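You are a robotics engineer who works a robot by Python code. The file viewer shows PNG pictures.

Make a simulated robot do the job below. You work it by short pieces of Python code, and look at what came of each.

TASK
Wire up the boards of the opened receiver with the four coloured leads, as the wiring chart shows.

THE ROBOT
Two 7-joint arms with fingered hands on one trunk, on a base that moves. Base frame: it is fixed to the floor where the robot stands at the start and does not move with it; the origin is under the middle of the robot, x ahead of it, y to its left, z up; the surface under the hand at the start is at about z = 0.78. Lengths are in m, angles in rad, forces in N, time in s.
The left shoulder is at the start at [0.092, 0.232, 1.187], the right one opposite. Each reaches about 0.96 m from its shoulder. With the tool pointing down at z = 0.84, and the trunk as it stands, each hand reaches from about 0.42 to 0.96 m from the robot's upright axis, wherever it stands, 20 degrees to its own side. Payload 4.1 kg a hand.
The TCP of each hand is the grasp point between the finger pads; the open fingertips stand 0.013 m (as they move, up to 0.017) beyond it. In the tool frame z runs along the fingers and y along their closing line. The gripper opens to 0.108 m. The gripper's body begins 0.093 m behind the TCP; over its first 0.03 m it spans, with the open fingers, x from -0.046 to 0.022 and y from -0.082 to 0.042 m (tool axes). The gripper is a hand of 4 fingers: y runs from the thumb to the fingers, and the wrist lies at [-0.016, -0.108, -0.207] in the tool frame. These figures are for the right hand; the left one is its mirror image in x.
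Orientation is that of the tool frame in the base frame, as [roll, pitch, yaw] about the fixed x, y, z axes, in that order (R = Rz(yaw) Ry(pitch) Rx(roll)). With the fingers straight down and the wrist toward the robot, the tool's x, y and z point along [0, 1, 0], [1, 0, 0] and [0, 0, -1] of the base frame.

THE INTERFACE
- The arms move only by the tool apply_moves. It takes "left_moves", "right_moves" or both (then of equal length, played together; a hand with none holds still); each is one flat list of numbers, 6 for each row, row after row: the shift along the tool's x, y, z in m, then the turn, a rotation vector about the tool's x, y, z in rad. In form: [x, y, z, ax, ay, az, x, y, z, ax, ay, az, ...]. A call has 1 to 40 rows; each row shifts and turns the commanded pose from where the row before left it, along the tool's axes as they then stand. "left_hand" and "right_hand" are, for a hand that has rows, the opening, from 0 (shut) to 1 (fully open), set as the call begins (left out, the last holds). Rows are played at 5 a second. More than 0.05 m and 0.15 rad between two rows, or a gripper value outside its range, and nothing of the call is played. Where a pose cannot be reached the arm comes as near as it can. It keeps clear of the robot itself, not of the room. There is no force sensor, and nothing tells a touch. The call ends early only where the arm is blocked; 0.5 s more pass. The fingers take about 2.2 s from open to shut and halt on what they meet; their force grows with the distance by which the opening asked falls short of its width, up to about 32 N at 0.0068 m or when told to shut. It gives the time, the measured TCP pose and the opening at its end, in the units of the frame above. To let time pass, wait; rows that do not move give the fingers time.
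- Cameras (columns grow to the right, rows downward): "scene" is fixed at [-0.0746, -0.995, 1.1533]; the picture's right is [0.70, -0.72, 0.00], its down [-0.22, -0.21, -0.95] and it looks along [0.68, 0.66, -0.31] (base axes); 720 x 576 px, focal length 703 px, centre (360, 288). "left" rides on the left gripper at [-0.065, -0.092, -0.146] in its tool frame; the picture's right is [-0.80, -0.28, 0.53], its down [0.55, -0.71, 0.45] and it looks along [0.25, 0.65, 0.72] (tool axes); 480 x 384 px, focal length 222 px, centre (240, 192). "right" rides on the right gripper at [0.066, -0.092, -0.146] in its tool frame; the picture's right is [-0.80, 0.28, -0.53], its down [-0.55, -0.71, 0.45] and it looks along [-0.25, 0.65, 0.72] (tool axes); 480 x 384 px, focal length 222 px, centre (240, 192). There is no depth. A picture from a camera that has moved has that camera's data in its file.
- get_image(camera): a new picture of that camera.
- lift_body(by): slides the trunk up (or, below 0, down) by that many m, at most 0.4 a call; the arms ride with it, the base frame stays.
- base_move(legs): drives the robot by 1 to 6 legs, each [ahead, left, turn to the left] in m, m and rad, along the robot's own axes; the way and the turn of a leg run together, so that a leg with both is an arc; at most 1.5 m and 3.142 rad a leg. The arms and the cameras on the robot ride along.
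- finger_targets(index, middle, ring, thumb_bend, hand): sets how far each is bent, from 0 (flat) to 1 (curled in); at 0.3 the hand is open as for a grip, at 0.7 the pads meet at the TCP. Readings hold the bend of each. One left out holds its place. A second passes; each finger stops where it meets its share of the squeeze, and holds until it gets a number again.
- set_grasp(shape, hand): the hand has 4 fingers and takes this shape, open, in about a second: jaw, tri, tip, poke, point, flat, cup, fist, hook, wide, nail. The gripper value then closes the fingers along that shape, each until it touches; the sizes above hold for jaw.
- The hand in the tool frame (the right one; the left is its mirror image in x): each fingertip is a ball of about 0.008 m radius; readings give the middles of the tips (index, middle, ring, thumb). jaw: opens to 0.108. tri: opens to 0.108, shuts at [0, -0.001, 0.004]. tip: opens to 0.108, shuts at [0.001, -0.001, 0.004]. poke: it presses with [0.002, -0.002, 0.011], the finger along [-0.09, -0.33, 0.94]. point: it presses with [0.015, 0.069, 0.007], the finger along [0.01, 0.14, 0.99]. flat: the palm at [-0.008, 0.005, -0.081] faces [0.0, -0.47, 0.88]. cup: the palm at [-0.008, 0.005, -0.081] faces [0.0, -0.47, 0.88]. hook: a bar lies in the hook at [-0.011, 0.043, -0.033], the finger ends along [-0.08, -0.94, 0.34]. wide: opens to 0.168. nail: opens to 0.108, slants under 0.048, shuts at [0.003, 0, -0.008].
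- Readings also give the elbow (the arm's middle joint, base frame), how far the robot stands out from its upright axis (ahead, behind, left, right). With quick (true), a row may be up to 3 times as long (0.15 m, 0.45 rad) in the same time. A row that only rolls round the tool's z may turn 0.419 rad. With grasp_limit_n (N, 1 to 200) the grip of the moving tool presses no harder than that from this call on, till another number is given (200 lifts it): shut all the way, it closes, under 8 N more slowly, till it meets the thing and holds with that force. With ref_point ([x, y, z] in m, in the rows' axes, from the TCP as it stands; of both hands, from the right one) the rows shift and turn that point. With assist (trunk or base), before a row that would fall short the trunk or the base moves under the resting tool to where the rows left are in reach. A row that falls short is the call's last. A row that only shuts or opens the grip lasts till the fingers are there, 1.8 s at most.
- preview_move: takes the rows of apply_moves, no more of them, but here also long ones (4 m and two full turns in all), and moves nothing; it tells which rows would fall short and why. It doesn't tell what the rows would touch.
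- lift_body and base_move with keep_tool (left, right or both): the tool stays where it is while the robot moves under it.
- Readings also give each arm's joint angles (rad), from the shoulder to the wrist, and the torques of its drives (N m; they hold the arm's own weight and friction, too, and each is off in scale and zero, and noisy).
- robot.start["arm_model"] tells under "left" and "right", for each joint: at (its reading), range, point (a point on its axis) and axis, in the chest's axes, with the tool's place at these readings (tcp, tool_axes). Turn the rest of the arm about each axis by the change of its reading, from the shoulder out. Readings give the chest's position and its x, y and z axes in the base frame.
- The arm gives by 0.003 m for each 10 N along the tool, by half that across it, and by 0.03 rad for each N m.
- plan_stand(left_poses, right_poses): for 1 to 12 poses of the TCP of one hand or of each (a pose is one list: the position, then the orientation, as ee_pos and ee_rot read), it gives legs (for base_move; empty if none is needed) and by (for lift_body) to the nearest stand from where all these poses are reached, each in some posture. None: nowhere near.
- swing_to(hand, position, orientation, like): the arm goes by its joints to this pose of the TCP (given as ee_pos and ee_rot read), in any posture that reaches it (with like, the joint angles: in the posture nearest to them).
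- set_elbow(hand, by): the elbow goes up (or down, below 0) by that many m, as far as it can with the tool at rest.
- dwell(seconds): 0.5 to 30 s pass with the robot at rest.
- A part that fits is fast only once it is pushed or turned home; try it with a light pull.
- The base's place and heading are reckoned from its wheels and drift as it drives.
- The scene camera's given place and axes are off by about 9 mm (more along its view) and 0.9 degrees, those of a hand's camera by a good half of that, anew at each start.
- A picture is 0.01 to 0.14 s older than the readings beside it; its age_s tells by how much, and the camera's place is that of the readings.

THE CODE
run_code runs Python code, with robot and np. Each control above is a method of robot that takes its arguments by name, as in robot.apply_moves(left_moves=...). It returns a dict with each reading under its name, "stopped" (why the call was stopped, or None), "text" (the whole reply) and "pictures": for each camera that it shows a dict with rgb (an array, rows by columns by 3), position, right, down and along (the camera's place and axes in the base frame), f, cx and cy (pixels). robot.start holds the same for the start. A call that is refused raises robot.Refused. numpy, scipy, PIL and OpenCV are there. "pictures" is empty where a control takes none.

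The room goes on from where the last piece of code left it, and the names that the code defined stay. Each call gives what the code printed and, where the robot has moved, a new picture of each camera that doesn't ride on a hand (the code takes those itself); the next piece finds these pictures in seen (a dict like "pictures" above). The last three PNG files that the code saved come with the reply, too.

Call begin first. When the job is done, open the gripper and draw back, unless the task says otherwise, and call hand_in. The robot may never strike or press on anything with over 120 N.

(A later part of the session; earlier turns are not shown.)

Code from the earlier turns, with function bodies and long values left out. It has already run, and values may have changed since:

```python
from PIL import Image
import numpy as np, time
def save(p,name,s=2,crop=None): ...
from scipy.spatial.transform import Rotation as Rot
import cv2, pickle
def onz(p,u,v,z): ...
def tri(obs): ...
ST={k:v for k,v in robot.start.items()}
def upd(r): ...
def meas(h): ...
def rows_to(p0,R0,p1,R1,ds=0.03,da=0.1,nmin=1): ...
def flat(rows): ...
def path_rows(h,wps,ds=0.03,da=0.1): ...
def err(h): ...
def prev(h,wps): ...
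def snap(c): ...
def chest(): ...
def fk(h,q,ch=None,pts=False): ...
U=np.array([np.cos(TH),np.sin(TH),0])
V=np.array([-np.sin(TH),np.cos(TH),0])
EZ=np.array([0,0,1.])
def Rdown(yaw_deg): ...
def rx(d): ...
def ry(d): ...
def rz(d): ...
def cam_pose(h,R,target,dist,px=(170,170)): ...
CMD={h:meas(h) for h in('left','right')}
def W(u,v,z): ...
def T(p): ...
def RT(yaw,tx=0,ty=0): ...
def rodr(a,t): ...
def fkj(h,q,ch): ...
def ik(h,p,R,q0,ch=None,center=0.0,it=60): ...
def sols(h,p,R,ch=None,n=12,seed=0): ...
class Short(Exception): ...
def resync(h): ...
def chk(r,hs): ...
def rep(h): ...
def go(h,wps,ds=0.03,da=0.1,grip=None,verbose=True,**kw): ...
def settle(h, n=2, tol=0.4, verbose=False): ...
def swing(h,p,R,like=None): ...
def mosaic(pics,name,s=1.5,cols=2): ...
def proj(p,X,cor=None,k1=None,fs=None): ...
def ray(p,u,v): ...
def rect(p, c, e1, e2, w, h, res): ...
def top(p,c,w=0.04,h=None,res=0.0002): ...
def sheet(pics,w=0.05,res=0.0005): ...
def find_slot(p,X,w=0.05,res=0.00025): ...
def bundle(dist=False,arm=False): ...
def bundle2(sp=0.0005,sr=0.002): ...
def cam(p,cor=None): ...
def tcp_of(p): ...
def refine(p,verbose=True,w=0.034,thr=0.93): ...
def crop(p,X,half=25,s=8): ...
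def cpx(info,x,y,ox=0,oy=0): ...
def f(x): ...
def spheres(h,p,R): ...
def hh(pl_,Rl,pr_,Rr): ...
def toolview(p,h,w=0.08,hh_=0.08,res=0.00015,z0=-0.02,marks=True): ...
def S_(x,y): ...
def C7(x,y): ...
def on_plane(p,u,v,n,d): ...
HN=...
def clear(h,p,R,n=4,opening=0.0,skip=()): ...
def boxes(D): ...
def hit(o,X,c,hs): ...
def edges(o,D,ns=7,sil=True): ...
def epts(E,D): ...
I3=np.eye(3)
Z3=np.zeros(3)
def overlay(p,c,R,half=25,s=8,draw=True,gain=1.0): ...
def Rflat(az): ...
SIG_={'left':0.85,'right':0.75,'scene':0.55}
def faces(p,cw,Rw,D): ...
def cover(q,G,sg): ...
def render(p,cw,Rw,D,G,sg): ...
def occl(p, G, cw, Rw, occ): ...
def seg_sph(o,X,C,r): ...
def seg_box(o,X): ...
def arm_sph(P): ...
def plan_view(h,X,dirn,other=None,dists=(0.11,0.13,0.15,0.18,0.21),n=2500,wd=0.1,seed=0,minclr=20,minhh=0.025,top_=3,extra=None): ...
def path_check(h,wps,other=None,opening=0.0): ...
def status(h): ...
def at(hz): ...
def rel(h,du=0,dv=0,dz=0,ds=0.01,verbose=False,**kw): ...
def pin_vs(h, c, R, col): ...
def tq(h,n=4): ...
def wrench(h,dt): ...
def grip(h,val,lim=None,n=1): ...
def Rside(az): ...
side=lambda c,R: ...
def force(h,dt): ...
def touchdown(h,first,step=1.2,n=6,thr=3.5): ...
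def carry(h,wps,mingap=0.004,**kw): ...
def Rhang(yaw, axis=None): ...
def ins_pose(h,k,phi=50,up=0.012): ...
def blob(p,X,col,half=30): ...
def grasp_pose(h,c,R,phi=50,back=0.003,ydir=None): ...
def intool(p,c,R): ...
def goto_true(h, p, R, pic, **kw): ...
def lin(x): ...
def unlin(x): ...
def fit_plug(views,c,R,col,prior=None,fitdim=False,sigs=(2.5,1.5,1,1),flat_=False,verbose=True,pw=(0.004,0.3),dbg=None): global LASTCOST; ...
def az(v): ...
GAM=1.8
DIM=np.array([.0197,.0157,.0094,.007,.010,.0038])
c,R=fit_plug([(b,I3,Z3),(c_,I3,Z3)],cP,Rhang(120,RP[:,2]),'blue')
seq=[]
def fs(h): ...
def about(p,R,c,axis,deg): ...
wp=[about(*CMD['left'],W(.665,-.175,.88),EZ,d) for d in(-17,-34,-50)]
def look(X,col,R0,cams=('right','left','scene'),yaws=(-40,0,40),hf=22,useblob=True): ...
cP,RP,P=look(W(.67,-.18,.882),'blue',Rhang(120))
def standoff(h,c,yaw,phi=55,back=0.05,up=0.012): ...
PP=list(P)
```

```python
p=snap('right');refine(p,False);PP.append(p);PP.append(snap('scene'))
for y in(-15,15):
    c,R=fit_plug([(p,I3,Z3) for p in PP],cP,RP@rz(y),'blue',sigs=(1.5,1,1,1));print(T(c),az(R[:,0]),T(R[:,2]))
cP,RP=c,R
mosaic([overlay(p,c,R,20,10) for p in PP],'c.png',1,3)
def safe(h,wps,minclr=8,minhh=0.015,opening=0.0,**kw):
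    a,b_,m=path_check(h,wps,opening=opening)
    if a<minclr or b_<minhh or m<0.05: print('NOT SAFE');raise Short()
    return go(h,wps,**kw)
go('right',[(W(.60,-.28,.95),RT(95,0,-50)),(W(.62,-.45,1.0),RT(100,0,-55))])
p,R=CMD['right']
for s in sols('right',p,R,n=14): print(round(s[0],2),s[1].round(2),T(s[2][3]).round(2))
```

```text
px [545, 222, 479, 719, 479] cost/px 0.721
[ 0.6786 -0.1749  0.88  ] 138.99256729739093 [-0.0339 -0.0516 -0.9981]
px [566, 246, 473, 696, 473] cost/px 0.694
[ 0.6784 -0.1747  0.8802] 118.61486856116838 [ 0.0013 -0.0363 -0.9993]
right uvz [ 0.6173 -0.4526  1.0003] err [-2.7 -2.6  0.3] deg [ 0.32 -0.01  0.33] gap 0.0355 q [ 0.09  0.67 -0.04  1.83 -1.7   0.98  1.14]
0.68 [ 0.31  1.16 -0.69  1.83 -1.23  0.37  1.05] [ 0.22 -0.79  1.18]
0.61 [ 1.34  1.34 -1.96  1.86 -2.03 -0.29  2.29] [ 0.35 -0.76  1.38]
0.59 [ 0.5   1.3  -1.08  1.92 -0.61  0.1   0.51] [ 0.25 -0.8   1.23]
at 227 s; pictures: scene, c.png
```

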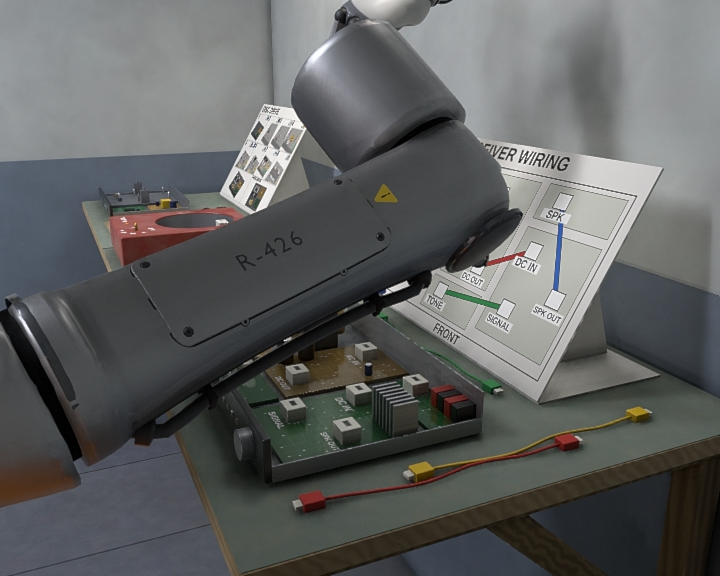

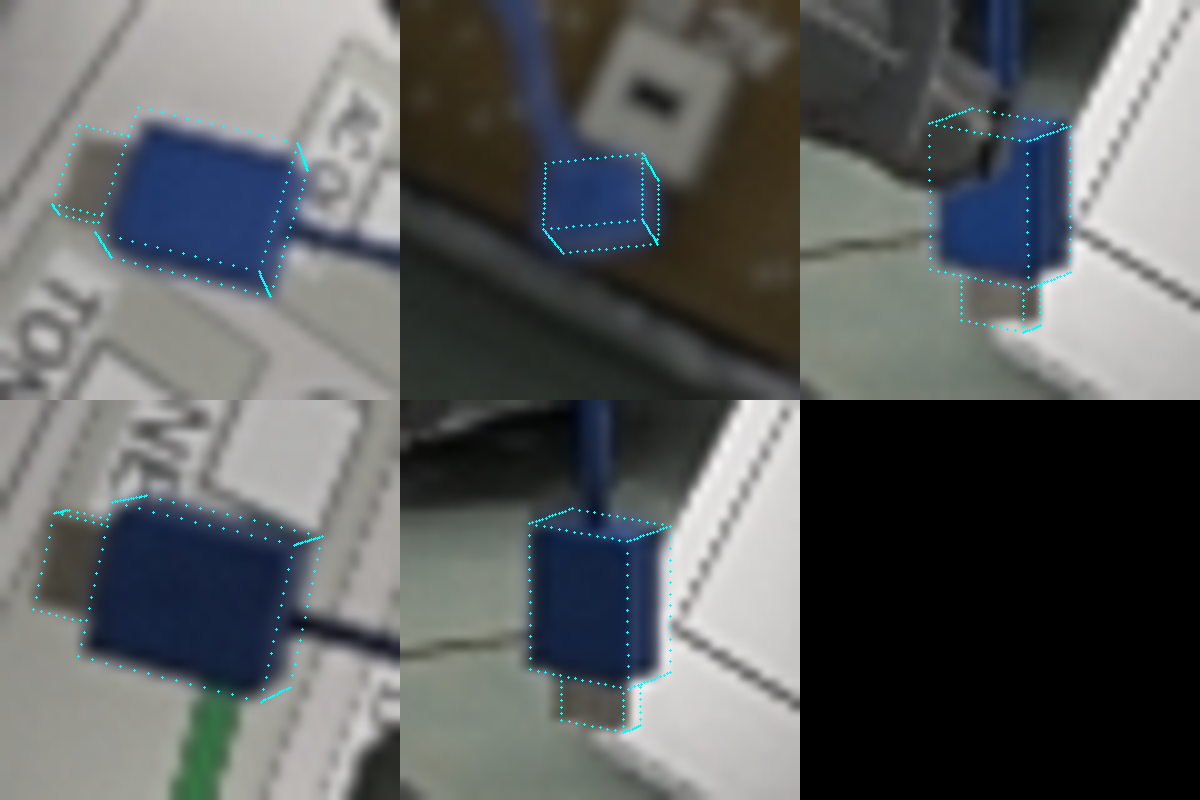

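```python
def elbow(h,by):
    upd(robot.set_elbow(hand=h,by=by));print(h,'elbow',T(np.array(ST[h+'_elbow'])),np.round(ST[h+'_joint angles'],2))
print(T(np.array(ST['right_elbow'])));elbow('right',0.17)
cP=W(.6784,-.175,.8808);RP=Rhang(123)
pg,Rg=grasp_pose('right',cP,RP,60)
hz=Rg[:,2].copy();hz[2]=0;hz/=np.linalg.norm(hz)
safe('right',[(pg-0.09*hz+0.02*EZ,Rg),(pg-0.03*hz,Rg)],opening=0.02,ds=0.015,da=0.08)
print(T(np.array(ST['right_elbow'])))
upd(robot.dwell(seconds=1))
cP,RP,P=look(cP,'blue',RP,yaws=(-10,10),useblob=False)
```

```text
[ 0.1754 -0.6868  1.0316]
right elbow [ 0.2255 -0.7961  1.2004] [ 0.36  1.24 -0.83  1.87 -1.06  0.26  0.92]
right clear (41.6, 'trafo', 'ixT') hands (0.159, 'ixT', 'rMCP') joint margin 0.67 [ 0.6  0.6 -1.   1.4 -1.1  0.5  0.5]
right uvz [ 0.6506 -0.1962  0.8855] err [-0.9 -3.7 -0.7] deg [ 0.04 -0.03  0.29] gap 0.0355 q [ 0.56  0.57 -0.98  1.38 -1.12  0.48  0.52]
[ 0.3359 -0.6164  1.0594]
   [ 0.6777 -0.1742  0.8807] yaw 142.4 [-0.027 -0.059 -0.998] cost 0.354
   [ 0.6776 -0.1745  0.8808] yaw 141.3 [-0.034 -0.054 -0.998] cost 0.355
at 235 s; pictures: scene, c.png
```

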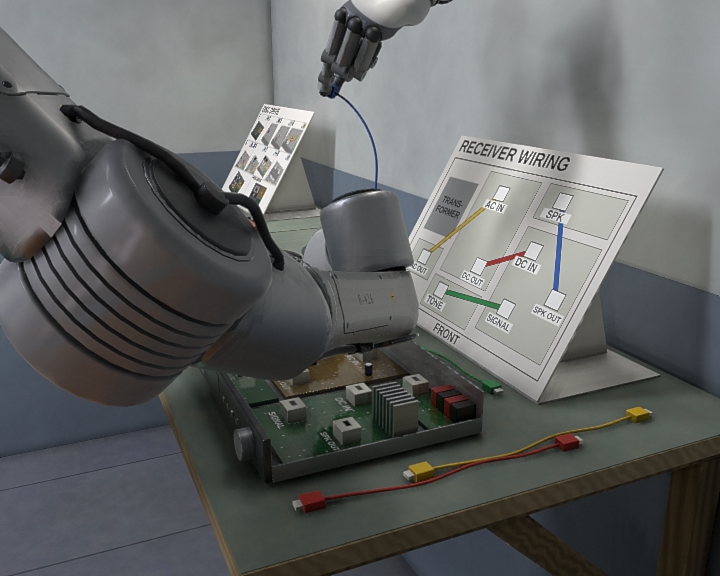

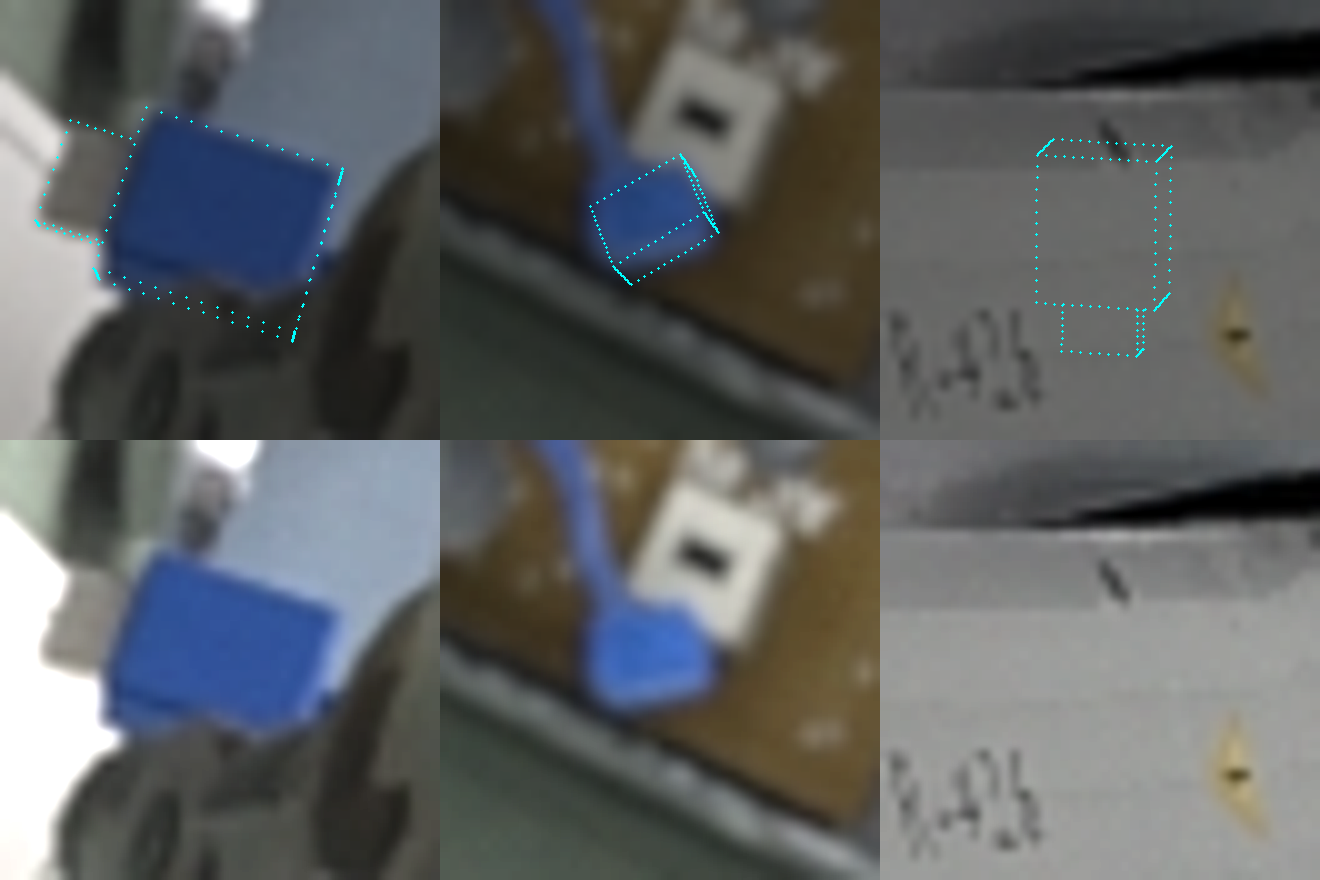

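```python
def yawview(p,c,yaw,dz=-0.0098,w=0.04):
    im=top(p,c+dz*EZ,w,res=w/440)[0].copy();im=np.clip(im*1.5,0,255).astype(np.uint8);R=Rhang(yaw)
    q=np.array([[(s1*DIM[1]/2*R[:,0]+s2*DIM[2]/2*R[:,1])@e for e in(-V,-U)] for s1,s2 in((1,1),(1,-1),(-1,-1),(-1,1))])/w*440+220
    cv2.polylines(im,[q.astype(np.int32)],True,(0,255,255),1);return im
mosaic([yawview(P[1],cP,y) for y in(115,125,140)],'c.png',1,3)
sv=(GAM,dict(SIG_),DIM.copy())
for GAM in(1.0,2.2):
  for k in(0.8,1.2):
    for c_n in SIG_: SIG_[c_n]=sv[1][c_n]*k
    c,R,D=fit_plug([(p,I3,Z3) for p in seq[-1][:3]],W(.676,-.164,.8815),Rhang(168),'blue',sigs=(1.5,1,1),fitdim=True,verbose=False);print(GAM,k,'%.3f'%LASTCOST,round(az(R[:,0])),(D*1000).round(1))
    c,R,D=fit_plug([(p,I3,Z3) for p in (PP[3],PP[4],PP[1])],cP,Rhang(123),'blue',sigs=(1.5,1,1),fitdim=True,verbose=False);print('      ','%.3f'%LASTCOST,round(az(R[:,0])),(D*1000).round(1))
GAM=sv[0];SIG_.update(sv[1])
```

```text
1.0 0.8 0.380 176 [18.6 14.8  8.7  7.6 11.5  0.8]
       0.446 124 [18.9 14.8  8.4  7.4  9.7  2.3]
1.0 1.2 0.455 176 [18.8 15.   8.5  7.4 11.3  1.2]
       0.504 124 [18.9 14.8  8.7  7.5  9.6  2.1]
2.2 0.8 0.395 176 [19.  15.1  9.1  7.3 10.8  1.9]
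       0.439 126 [19.1 14.8  9.3  7.6 10.1  1.7]
2.2 1.2 0.522 176 [19.4 15.6  9.1  7.1 11.2  1.6]
       0.525 128 [19.3 14.9 10.3  7.8 10.3  0.5]
at 235 s; pictures: c.png
```

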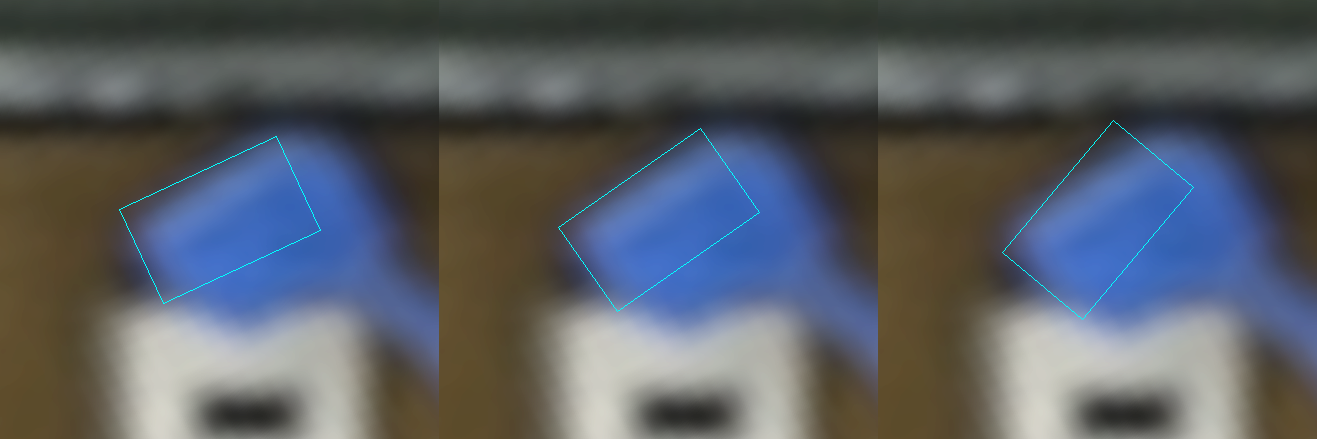

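```python
DIM=np.array([.0192,.0151,.009,.0073,.010,.0034])
for c_n in SIG_: SIG_[c_n]*=0.85
cP,RP=fit_plug([(p,I3,Z3) for p in P[:2]],W(.678,-.175,.881),Rhang(125),'blue',sigs=(1.5,1,1),pw=(0.004,0.01));print(T(cP),az(RP[:,0]),T(RP[:,2]))
RP=Rhang(125)
pg,Rg=grasp_pose('right',cP,RP,60)
def servo(h,p,R=None,tol=0.8,n=3,gain=0.9):
    for i in range(n+1):
        b=snap(h);refine(b,False);e=T(p-tcp_of(b)[0])*1000;print('  to go',e.round(1))
        if np.linalg.norm(e)<tol or i==n: return b
        rel(h,*(e*gain))
hz=Rg[:,2].copy();hz[2]=0;hz/=np.linalg.norm(hz)
goto_true('right',pg-0.004*hz,Rg,P[0],ds=0.006,da=0.05)
b=servo('right',pg)
c_=snap('left');refine(c_,False)
c,R=fit_plug([(b,I3,Z3),(c_,I3,Z3)],cP,RP,'blue',sigs=(1.5,1,1));print(T(c),az(R[:,0]),T(R[:,2]))
print('plug in tool',intool(b,c,R)[0]*1000,'want',Rg.T@(cP-pg)*1000, 'tool yaw',az(tcp_of(b)[1][:,1]))
mosaic([overlay(b,cP,RP,44,5),overlay(c_,cP,RP,22,10),yawview(c_,cP,125,w=0.06)],'c.png',1,3)
```

```text
px [758, 234] cost/px 0.436
[ 0.6773 -0.1753  0.881 ] 125.18806565496868 [-0.0059  0.0041 -1.    ]
right uvz [ 0.6715 -0.1786  0.8878] err [-0.8  0.2  1.4] deg [ 0.16  0.05 -0.31] gap 0.0355 q [ 0.6   0.52 -0.97  1.28 -1.09  0.53  0.48]
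  to go [ 3.3  2.2 -0.3]
  to go [ 1.6 -0.  -0.1]
  to go [-0.1 -0.4 -0.6]
px [922, 239] cost/px 0.403
[ 0.6775 -0.1754  0.8804] 122.66465078369383 [-0.0091  0.025  -0.9996]
plug in tool [ 4.7832 -0.5043  4.8727] want [ 3.5981 -0.      4.5   ] tool yaw 124.69191722566107
Traceback (most recent call last):
  File "code54", line 18, in <module>
    mosaic([overlay(b,cP,RP,44,5),overlay(c_,cP,RP,22,10),yawview(c_,cP,125,w=0.06)],'c.png',1,3)
    ~~~~~~^^^^^^^^^^^^^^^^^^^^^^^^^^^^^^^^^^^^^^^^^^^^^^^^^^^^^^^^^^^^^^^^^^^^^^^^^^^^^^^^^^^^^^^
  File "code13", line 5, in mosaic
    m=np.vstack([np.hstack(ims[i:i+cols]) for i in range(0,len(ims),cols)])
                 ~~~~~~~~~^^^^^^^^^^^^^^^
ValueError: all the input array dimensions except for the concatenation axis must match exactly, but along dimension 0, the array at index 0 has size 440 and the array at index 2 has size 439
at 237 s; pictures: scene
```

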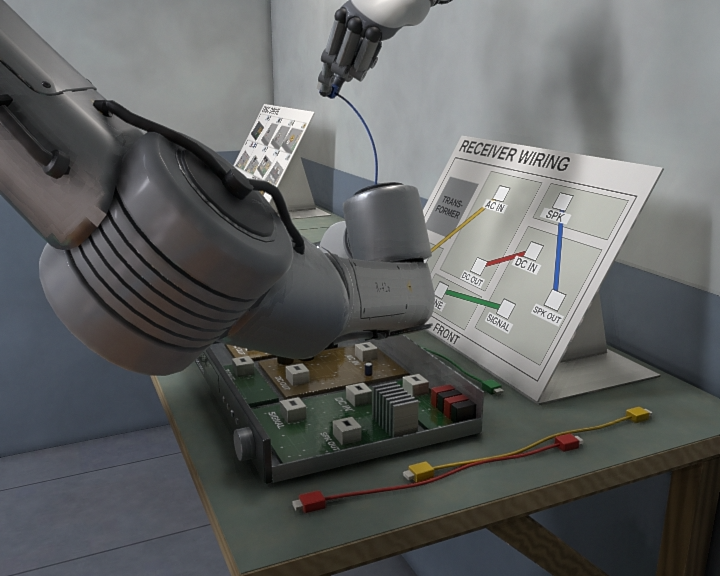

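```python
def mosaic(pics,name,s=1.0,cols=2):
    ims=[p['rgb'] if isinstance(p,dict) else p for p in pics];Hh=max(i.shape[0] for i in ims);Ww=max(i.shape[1] for i in ims)
    ims=[np.pad(i,((0,Hh-i.shape[0]),(0,Ww-i.shape[1]),(0,0))) for i in ims]
    while len(ims)%cols: ims.append(np.zeros_like(ims[0]))
    m=np.vstack([np.hstack(ims[i:i+cols]) for i in range(0,len(ims),cols)])
    Image.fromarray(m).resize((int(m.shape[1]*s),int(m.shape[0]*s)),Image.LANCZOS).save(name)
i1=[overlay(b,cP,RP,44,5),overlay(c_,cP,RP,22,10),yawview(c_,cP,125,0,w=0.07)]
grip('right',0.22,None,4)
b=snap('right');refine(b,False);c_=snap('left');refine(c_,False)
mosaic(i1+[overlay(b,cP,RP,44,5),overlay(c_,cP,RP,22,10),yawview(c_,cP,125,0,w=0.07)],'c.png',1,3)
```

```text
right gap 0.0211 tips [-0.0004, 0.0189, 0.0049] [-0.0002, -0.02, 0.0037]
at 239 s; pictures: scene, c.png
```

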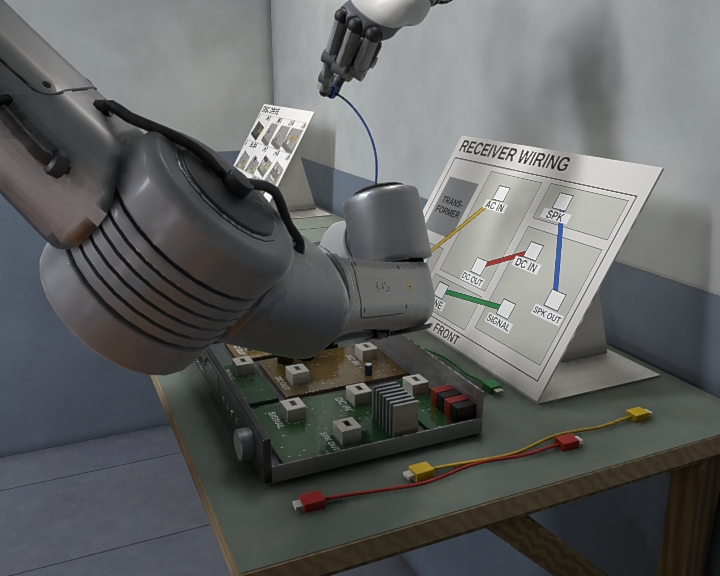

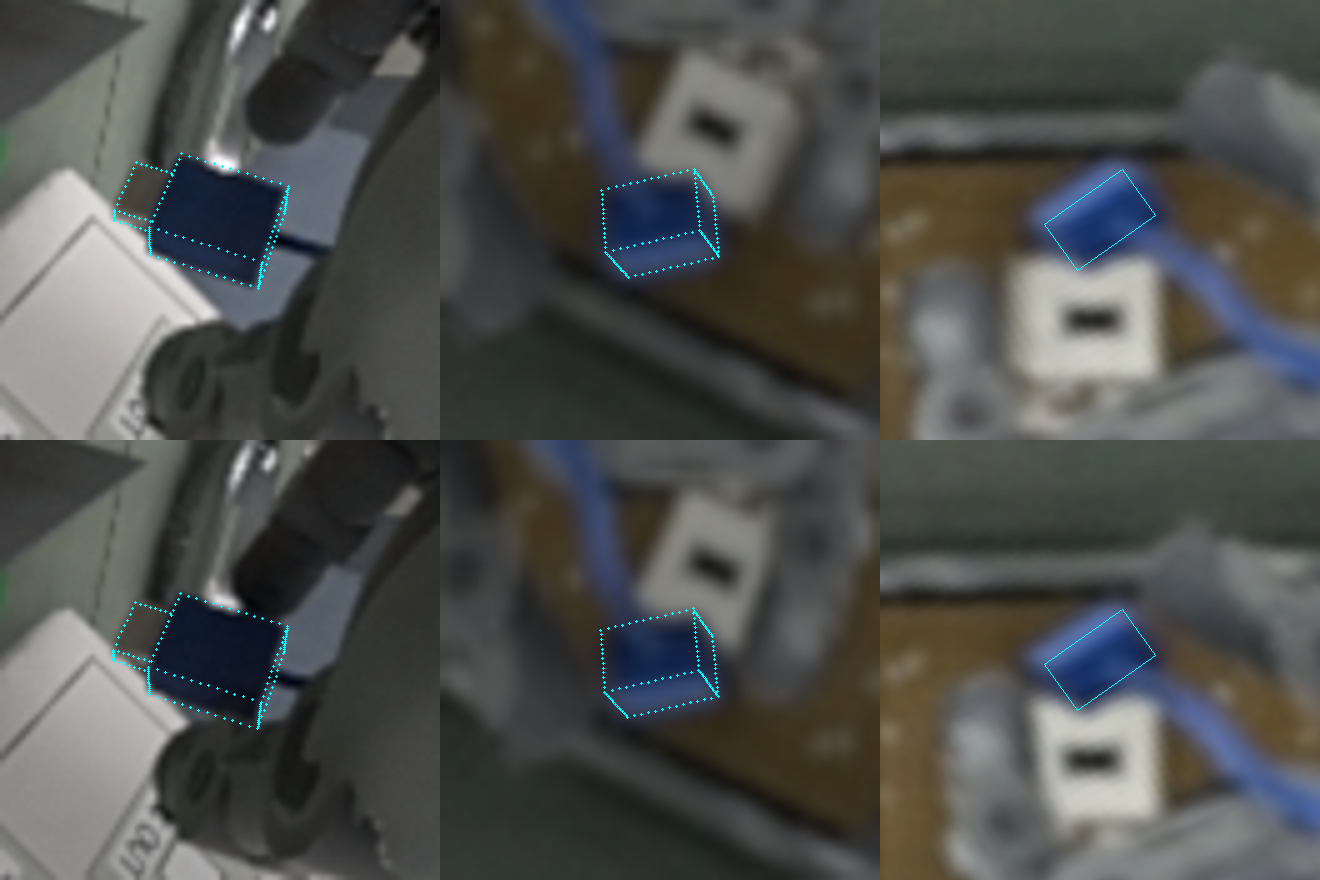

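```python
grip('right',0.0,5,6)
b=snap('right');refine(b,False);c_=snap('left');refine(c_,False)
i1=[overlay(b,cP,RP,44,5,gain=1.5),overlay(c_,cP,RP,22,10),yawview(c_,cP,125,0,w=0.07)]
if ST['right_finger_gap']>0.01:
    grip('right',0.0,25,5)
b=snap('right');refine(b,False);c_=snap('left');refine(c_,False)
mosaic(i1+[overlay(b,cP,RP,44,5,gain=1.5),overlay(c_,cP,RP,22,10),yawview(c_,cP,125,0,w=0.07)],'c.png',1,3)
```

```text
right gap 0.0082 tips [0.0005, 0.0118, 0.005] [0.0, -0.0148, 0.0028]
at 241 s; pictures: scene, c.png
```

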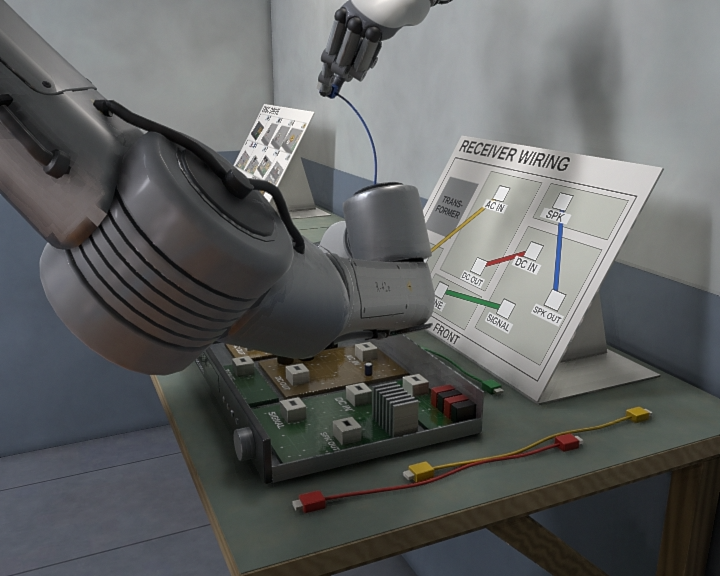

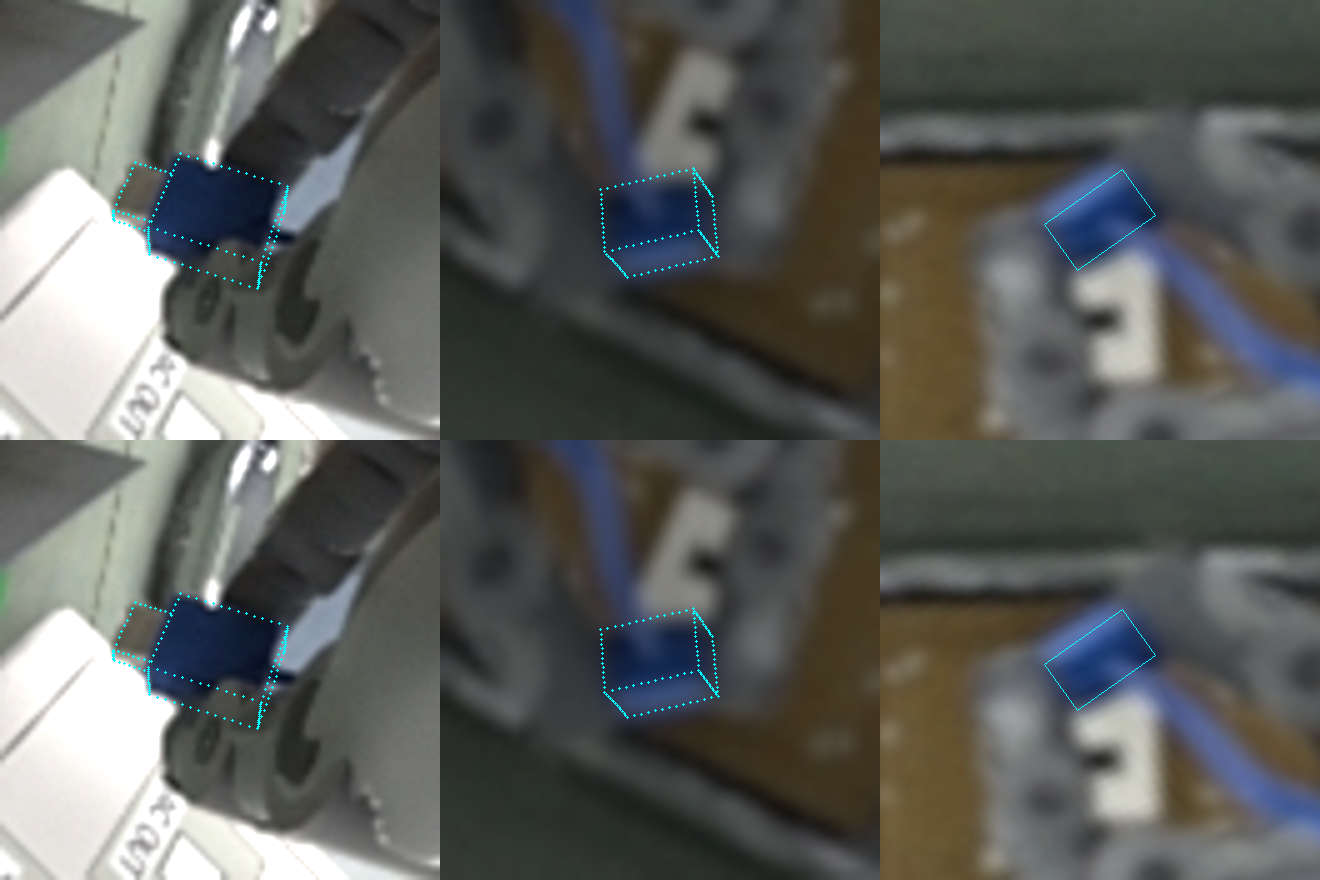

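```python
fs('right')
grip('right',0.0,22,5);fs('right')
b=snap('right');refine(b,False);c_=snap('left');refine(c_,False)
upd(robot.dwell(seconds=5));fs('right')
b2=snap('right');refine(b2,False);c2=snap('left');refine(c2,False)
mosaic([overlay(b,cP,RP,44,5,gain=1.5),overlay(c_,cP,RP,22,10),yawview(c_,cP,125,0,w=0.07),overlay(b2,cP,RP,44,5,gain=1.5),overlay(c2,cP,RP,22,10),yawview(c2,cP,125,0,w=0.07)],'c.png',1,3)
```

```text
tip [0.65, 0.99, 1.0, 0.66] gap 0.0082 [[0.0005, 0.0118, 0.005], [-0.0092, -0.0027, -0.0618], [-0.0277, -0.0058, -0.0678], [0.0, -0.0148, 0.0028]]
right gap 0.007 tips [0.0005, 0.0118, 0.005] [-0.0004, -0.0138, 0.0036]
tip [0.66, 1.0, 1.0, 0.66] gap 0.007 [[0.0005, 0.0118, 0.005], [-0.0089, -0.0028, -0.063], [-0.0268, -0.0043, -0.0707], [-0.0004, -0.0138, 0.0036]]
tip [0.66, 1.0, 1.0, 0.66] gap 0.007 [[0.0005, 0.0118, 0.005], [-0.0089, -0.0028, -0.063], [-0.0268, -0.0043, -0.0707], [-0.0004, -0.0138, 0.0036]]
at 248 s; pictures: scene, c.png
```

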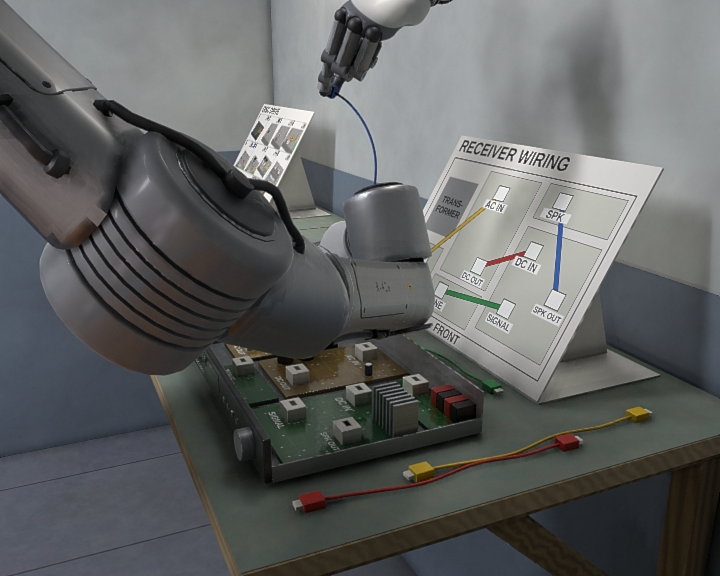

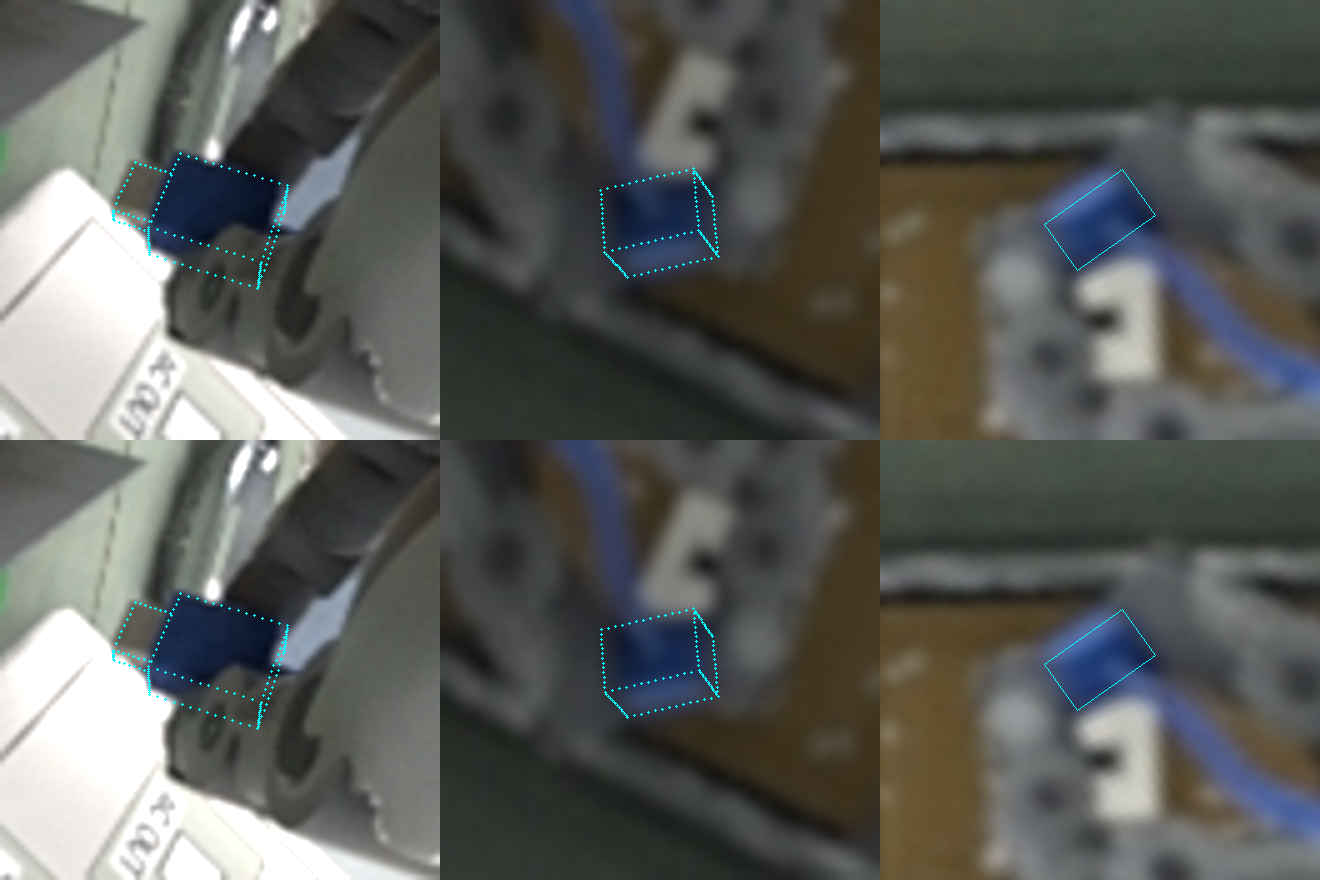

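```python
HOLD={}
HOLD['right']=intool(b2,*fit_plug([(b2,I3,Z3),(c2,I3,Z3)],cP,RP,'blue',sigs=(1,1),pw=(0.001,0.03)));print(HOLD['right'])
def interp(a,b,t):
    return a[0]+(b[0]-a[0])*t,a[1]@Rot.from_rotvec(Rot.from_matrix(a[1].T@b[1]).as_rotvec()*t).as_matrix()
def check2(wl,wr,verbose=True):
    L,Rr=CMD['left'],CMD['right'];q={h:np.array(ST[h+'_joint angles']) for h in CMD};mm={h:9 for h in CMD};w={h:(1e9,) for h in CMD};wh=(1e9,);dm=0;wa=9
    for l,r in zip(wl,wr):
        for t in np.linspace(0,1,11)[1:]:
            P={'left':interp(L,l,t),'right':interp(Rr,r,t)};S={}
            for h in P:
                q[h],e,m,J=ik(h,*P[h],q[h]);mm[h]=min(mm[h],m if e<1e-3 else -1);w[h]=min(w[h],clear(h,*P[h],1)[0])
                c,r_=spheres(h,*P[h]);a,ra=arm_sph(J);S[h]=(np.vstack([c,a]),np.r_[r_,ra])
            x=hh(*P['left'],*P['right']);wh=min(wh,(float(x[0]),HN[x[1]],HN[x[2]]));dm=max(dm,np.linalg.norm(P['left'][0]-P['right'][0]))
            wa=min(wa,(np.linalg.norm(S['left'][0][:,None]-S['right'][0][None],axis=2)-S['left'][1][:,None]-S['right'][1][None]).min())
        L,Rr=l,r
    if verbose: print('clear',w,'hands',wh,'arms %.3f'%wa,'max dist %.3f'%dm,'margins',{h:round(float(mm[h]),2) for h in mm},q['left'].round(1),q['right'].round(1))
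    return min(w['left'][0],w['right'][0]),min(wh[0],wa),min(mm.values()),dm
def go2(wl,wr,ds=0.015,da=0.07,minclr=8,minhh=0.015,maxd=0.262,check=True):
    if check:
        a,b_,m,dm=check2(wl,wr)
        if a<minclr or b_<minhh or m<0.03 or dm>maxd: print('NOT SAFE');raise Short()
    for l,r in zip(wl,wr):
        n=max(len(rows_to(*CMD['left'],*l,ds,da)),len(rows_to(*CMD['right'],*r,ds,da)))
        rl,rr=rows_to(*CMD['left'],*l,9,9,n),rows_to(*CMD['right'],*r,9,9,n)
        for i in range(0,n,40):
            x=upd(robot.apply_moves(left_moves=flat(rl[i:i+40]),right_moves=flat(rr[i:i+40])));chk(x,['left','right'])
        CMD['left'],CMD['right']=l,r
    rep('left');rep('right')
wl=[(W(.63,-.10,1.10),RT(-115,0,-15)),(W(.66,-.11,1.02),RT(-95,0,10))]
wr=[(W(.64,-.26,1.0),RT(105,0,-25)),(W(.60,-.27,1.13),RT(95,0,25))]
check2(wl,wr)
```

```text
px [920, 232] cost/px 0.454
(array([0.0054, 0.0001, 0.0048]), array([[-0.0232, -0.5047,  0.863 ],
       [ 0.9994, -0.0351,  0.0063],
       [ 0.0271,  0.8626,  0.5052]]))
clear {'left': (166.7, 'trafo', 'ixT'), 'right': (56.3, 'trafo', 'ixDIP')} hands (0.042, 'rMCP', 'rMCP') arms 0.042 max dist 0.243 margins {'left': 0.06, 'right': 0.71} [ 1.3  0.9 -1.6  1.5 -1.   0.7  1.8] [ 1.4  0.8 -1.5  1.3 -0.7  1.3  2.2]
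at 248 s; pictures: none, as the robot has not moved
```

```python
wl=[(W(.63,-.09,1.10),RT(-115,0,-15)),(W(.66,-.095,1.03),RT(-95,0,10))]
wr=[(W(.64,-.27,1.0),RT(105,0,-25)),(W(.60,-.28,1.13),RT(95,0,25))]
go2(wl,wr)
a=snap('left');b=snap('right');s_=snap('scene')
mosaic([a,b],'c.png',1.6)
```

```text
clear {'left': (176.6, 'trafo', 'ixT'), 'right': (56.5, 'rear', 'thT')} hands (0.063, 'rMCP', 'rMCP') arms 0.063 max dist 0.244 margins {'left': 0.06, 'right': 0.7} [ 1.3  1.  -1.5  1.5 -1.   0.7  1.8] [ 1.4  0.8 -1.5  1.3 -0.7  1.3  2.2]
left uvz [ 0.6614 -0.0935  1.0306] err [1.4 1.5 0.6] deg [-0.26 -0.    0.2 ] gap 0.0067 q [ 1.29  0.97 -1.53  1.49 -0.96  0.74  1.83]
right uvz [ 0.6017 -0.2778  1.1313] err [1.7 2.2 1.3] deg [-0.15  0.14  0.07] gap 0.0068 q [ 1.38  0.81 -1.42  1.28 -0.75  1.33  2.2 ]
at 255 s; pictures: scene, c.png
```

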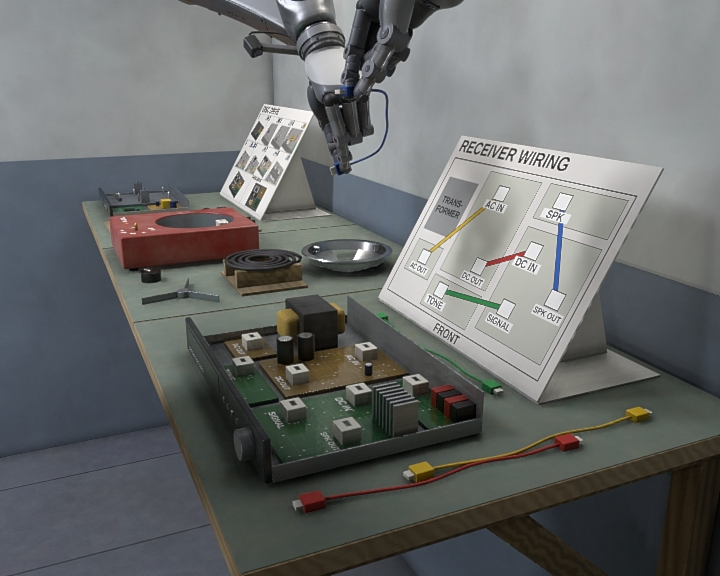

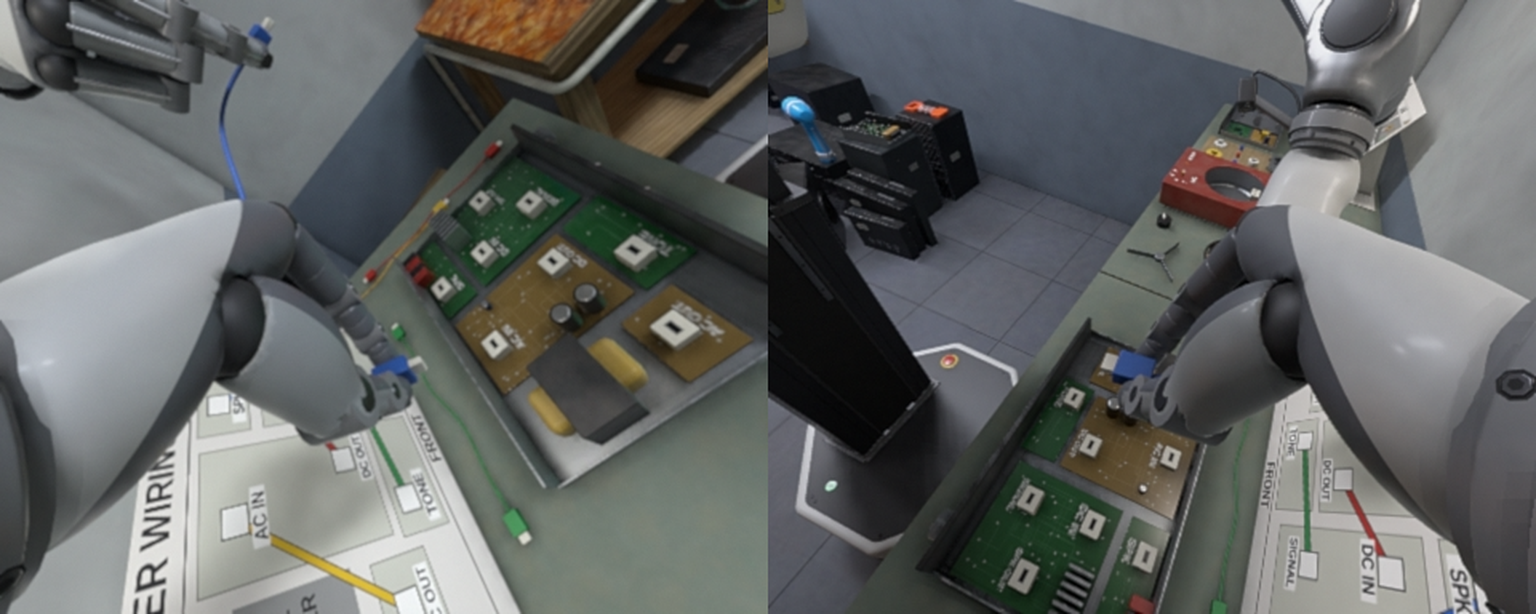

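```python
Rr=CMD['right']
go2([(W(.675,-.16,.97),RT(-100,0,35)),(W(.68,-.21,.925),RT(-105,0,60))],[Rr,(W(.60,-.25,1.135),Rr[1])])
grip('left',0.36,None,6)
go('left',[(CMD['left'][0]-0.05*CMD['left'][1][:,2]+0.01*V,None)],ds=0.012)
upd(robot.dwell(seconds=2));print(ST['right_finger_gap'])
a=snap('left');b=snap('right');s_=snap('scene')
mosaic([a,b],'c.png',1.6)
```

```text
clear {'left': (84.3, 'rear', 'thT'), 'right': (284.0, 'chart', 'wrist')} hands (0.071, 'palm', 'mPIP') arms 0.071 max dist 0.228 margins {'left': 0.52, 'right': 0.68} [ 1.3  0.7 -2.   1.5 -1.3 -0.5  1.6] [ 1.4  0.8 -1.4  1.3 -0.8  1.3  2.2]
left uvz [ 0.682  -0.2091  0.9238] err [ 2.   0.9 -1.2] deg [ 0.06 -0.06  0.06] gap 0.0067 q [ 1.31  0.68 -2.02  1.51 -1.29 -0.44  1.62]
right uvz [ 0.5995 -0.249   1.1361] err [-0.5  1.   1.1] deg [-0.11  0.32  0.16] gap 0.0069 q [ 1.4   0.76 -1.42  1.27 -0.75  1.31  2.24]
left gap 0.04 tips [-0.0004, 0.0273, 0.0047] [0.0012, -0.0279, 0.0031]
left uvz [ 0.6397 -0.1877  0.9506] err [1.5 1.1 0.6] deg [0.13 0.09 0.22] gap 0.04 q [ 1.32  0.78 -2.07  1.72 -1.15 -0.52  1.42]
0.0066
at 266 s; pictures: scene, c.png
```

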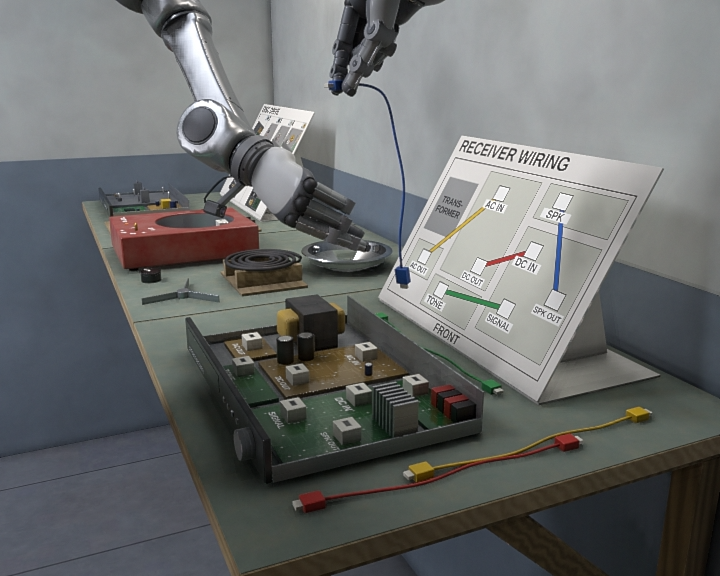

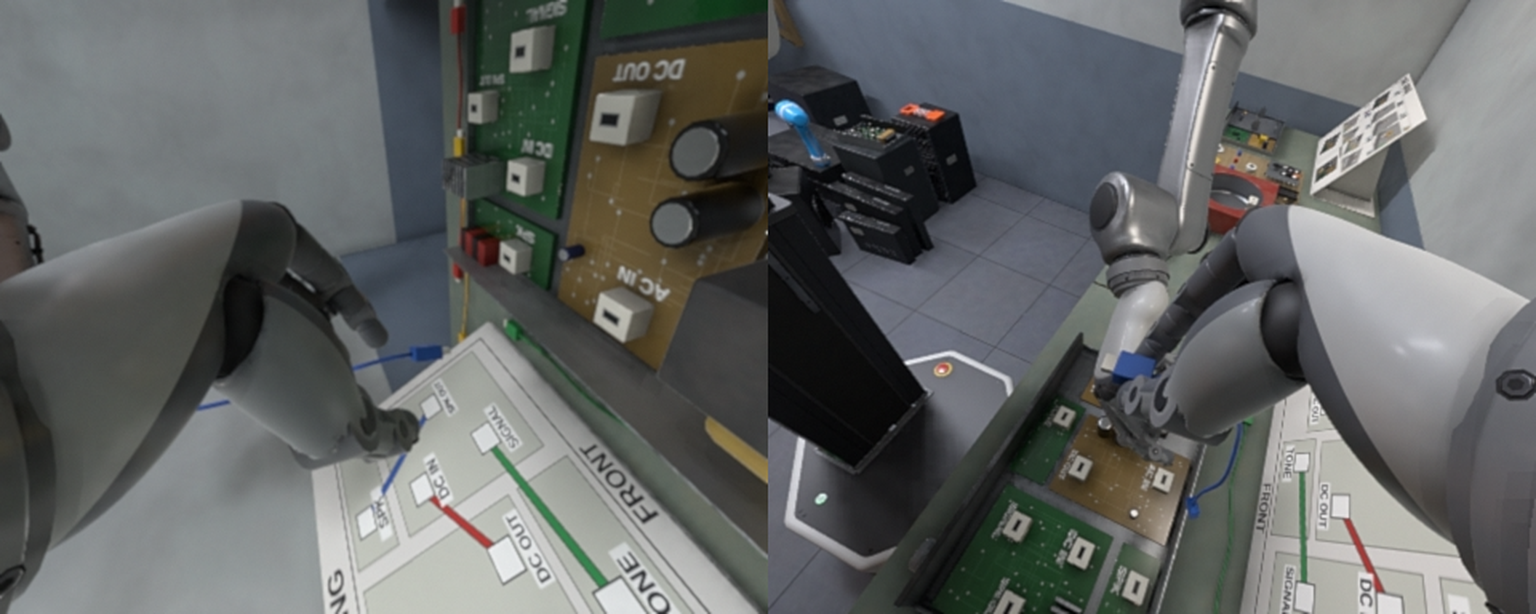

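```python
refine(a,False);refine(b,False)
X,r=tri([(a,426/1.6,354/1.6),(s_,402,276),(b,(1193-768)/1.6,507/1.6)]);print(T(X),r)
cP,RP,P=look(X,'blue',Rhang(150),cams=('left','right','scene'),yaws=(-60,-30,0,30,60,90),useblob=False)
```

```text
[ 0.6789 -0.2361  0.9109] [array([ 0.5, -0. ]), array([ 0.2, -0.6]), array([-0.3,  0.1])]
   [ 0.6793 -0.2364  0.9109] yaw -165.3 [ 0.07  -0.189 -0.979] cost 0.824
   [ 0.6793 -0.2362  0.9109] yaw 172.1 [ 0.106 -0.075 -0.991] cost 0.807
   [ 0.6793 -0.2366  0.9108] yaw 134.0 [ 0.196  0.084 -0.977] cost 0.604
   [ 0.6789 -0.2371  0.9111] yaw 121.5 [ 0.177  0.023 -0.984] cost 0.551
   [ 0.679  -0.237   0.9111] yaw 121.1 [ 0.175  0.02  -0.984] cost 0.571
   [ 0.678  -0.2352  0.9114] yaw 41.4 [ 0.076 -0.253 -0.965] cost 0.951
at 266 s; pictures: c.png
```

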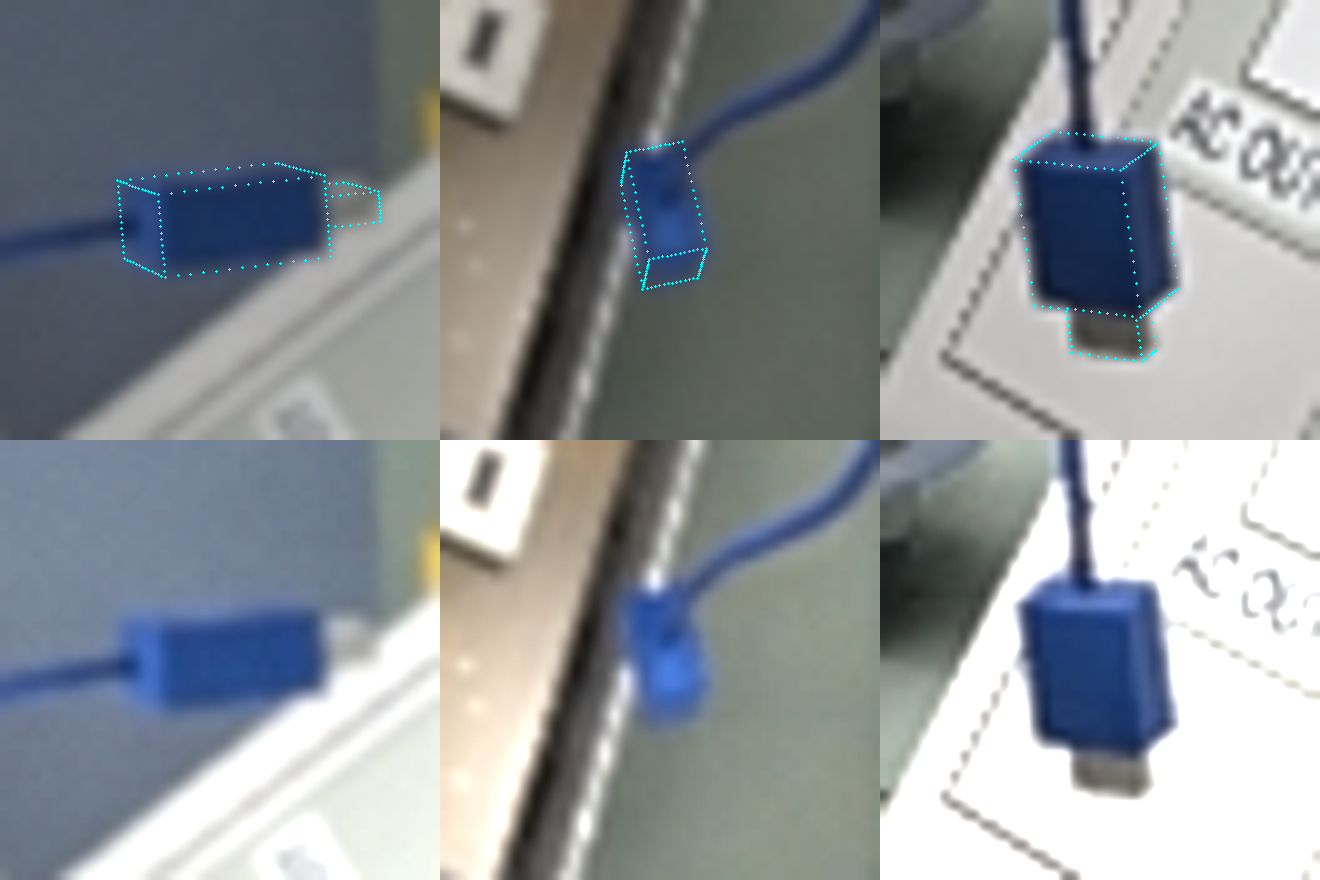

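```python
wp=[about(*CMD['right'],cP,EZ,-22)]
safe('right',wp,ds=0.01,da=0.05);upd(robot.dwell(seconds=1.5))
D_=Rot.from_rotvec(EZ*np.radians(-22)).as_matrix()
cP,RP,P=look(cP,'blue',D_@RP,cams=('left','right','scene'),yaws=(-15,15),useblob=True)
pg,Rg=grasp_pose('left',cP,RP,56);print(T(Rg.T));print(ik('left',pg,Rg,ST['left_joint angles'])[:3],clear('left',pg,Rg,3,0.02),hh(pg,Rg,*CMD['right']))
```

```text
right clear (279.6, 'chart', 'rP') hands (0.086, 'rMCP', 'ixT') joint margin 0.41 [ 1.4  0.8 -1.4  1.4 -0.8  1.   2.6]
right uvz [ 0.5995 -0.2177  1.1366] err [-1.4  1.8  1.6] deg [-0.12  0.26  0.09] gap 0.0066 q [ 1.4   0.84 -1.44  1.46 -0.82  0.96  2.61]
blob [ 0.6819 -0.2354  0.9128] [array([0.3, 0.3]), array([-0.2,  0.3]), array([-0. , -0.4])]
   [ 0.6818 -0.2353  0.912 ] yaw 101.6 [ 0.207 -0.021 -0.978] cost 0.412
   [ 0.6818 -0.2353  0.912 ] yaw 101.5 [ 0.208 -0.018 -0.978] cost 0.416
[[ 0.3642  0.1341  0.9216]
 [ 0.2001 -0.9777  0.0632]
 [ 0.9096  0.1614 -0.3829]]
(array([ 1.1936,  0.4648, -2.0548,  1.5871, -0.5814, -1.0761,  1.0638]), np.float64(4.08947671422028e-06), np.float64(0.5107863214730393)) [(63.7, 'panel', 'cam'), (72.7, 'caps', 'cam'), (75.1, 'rear', 'thT')] (np.float64(0.115), 17, 0)
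at 270 s; pictures: scene, c.png
```

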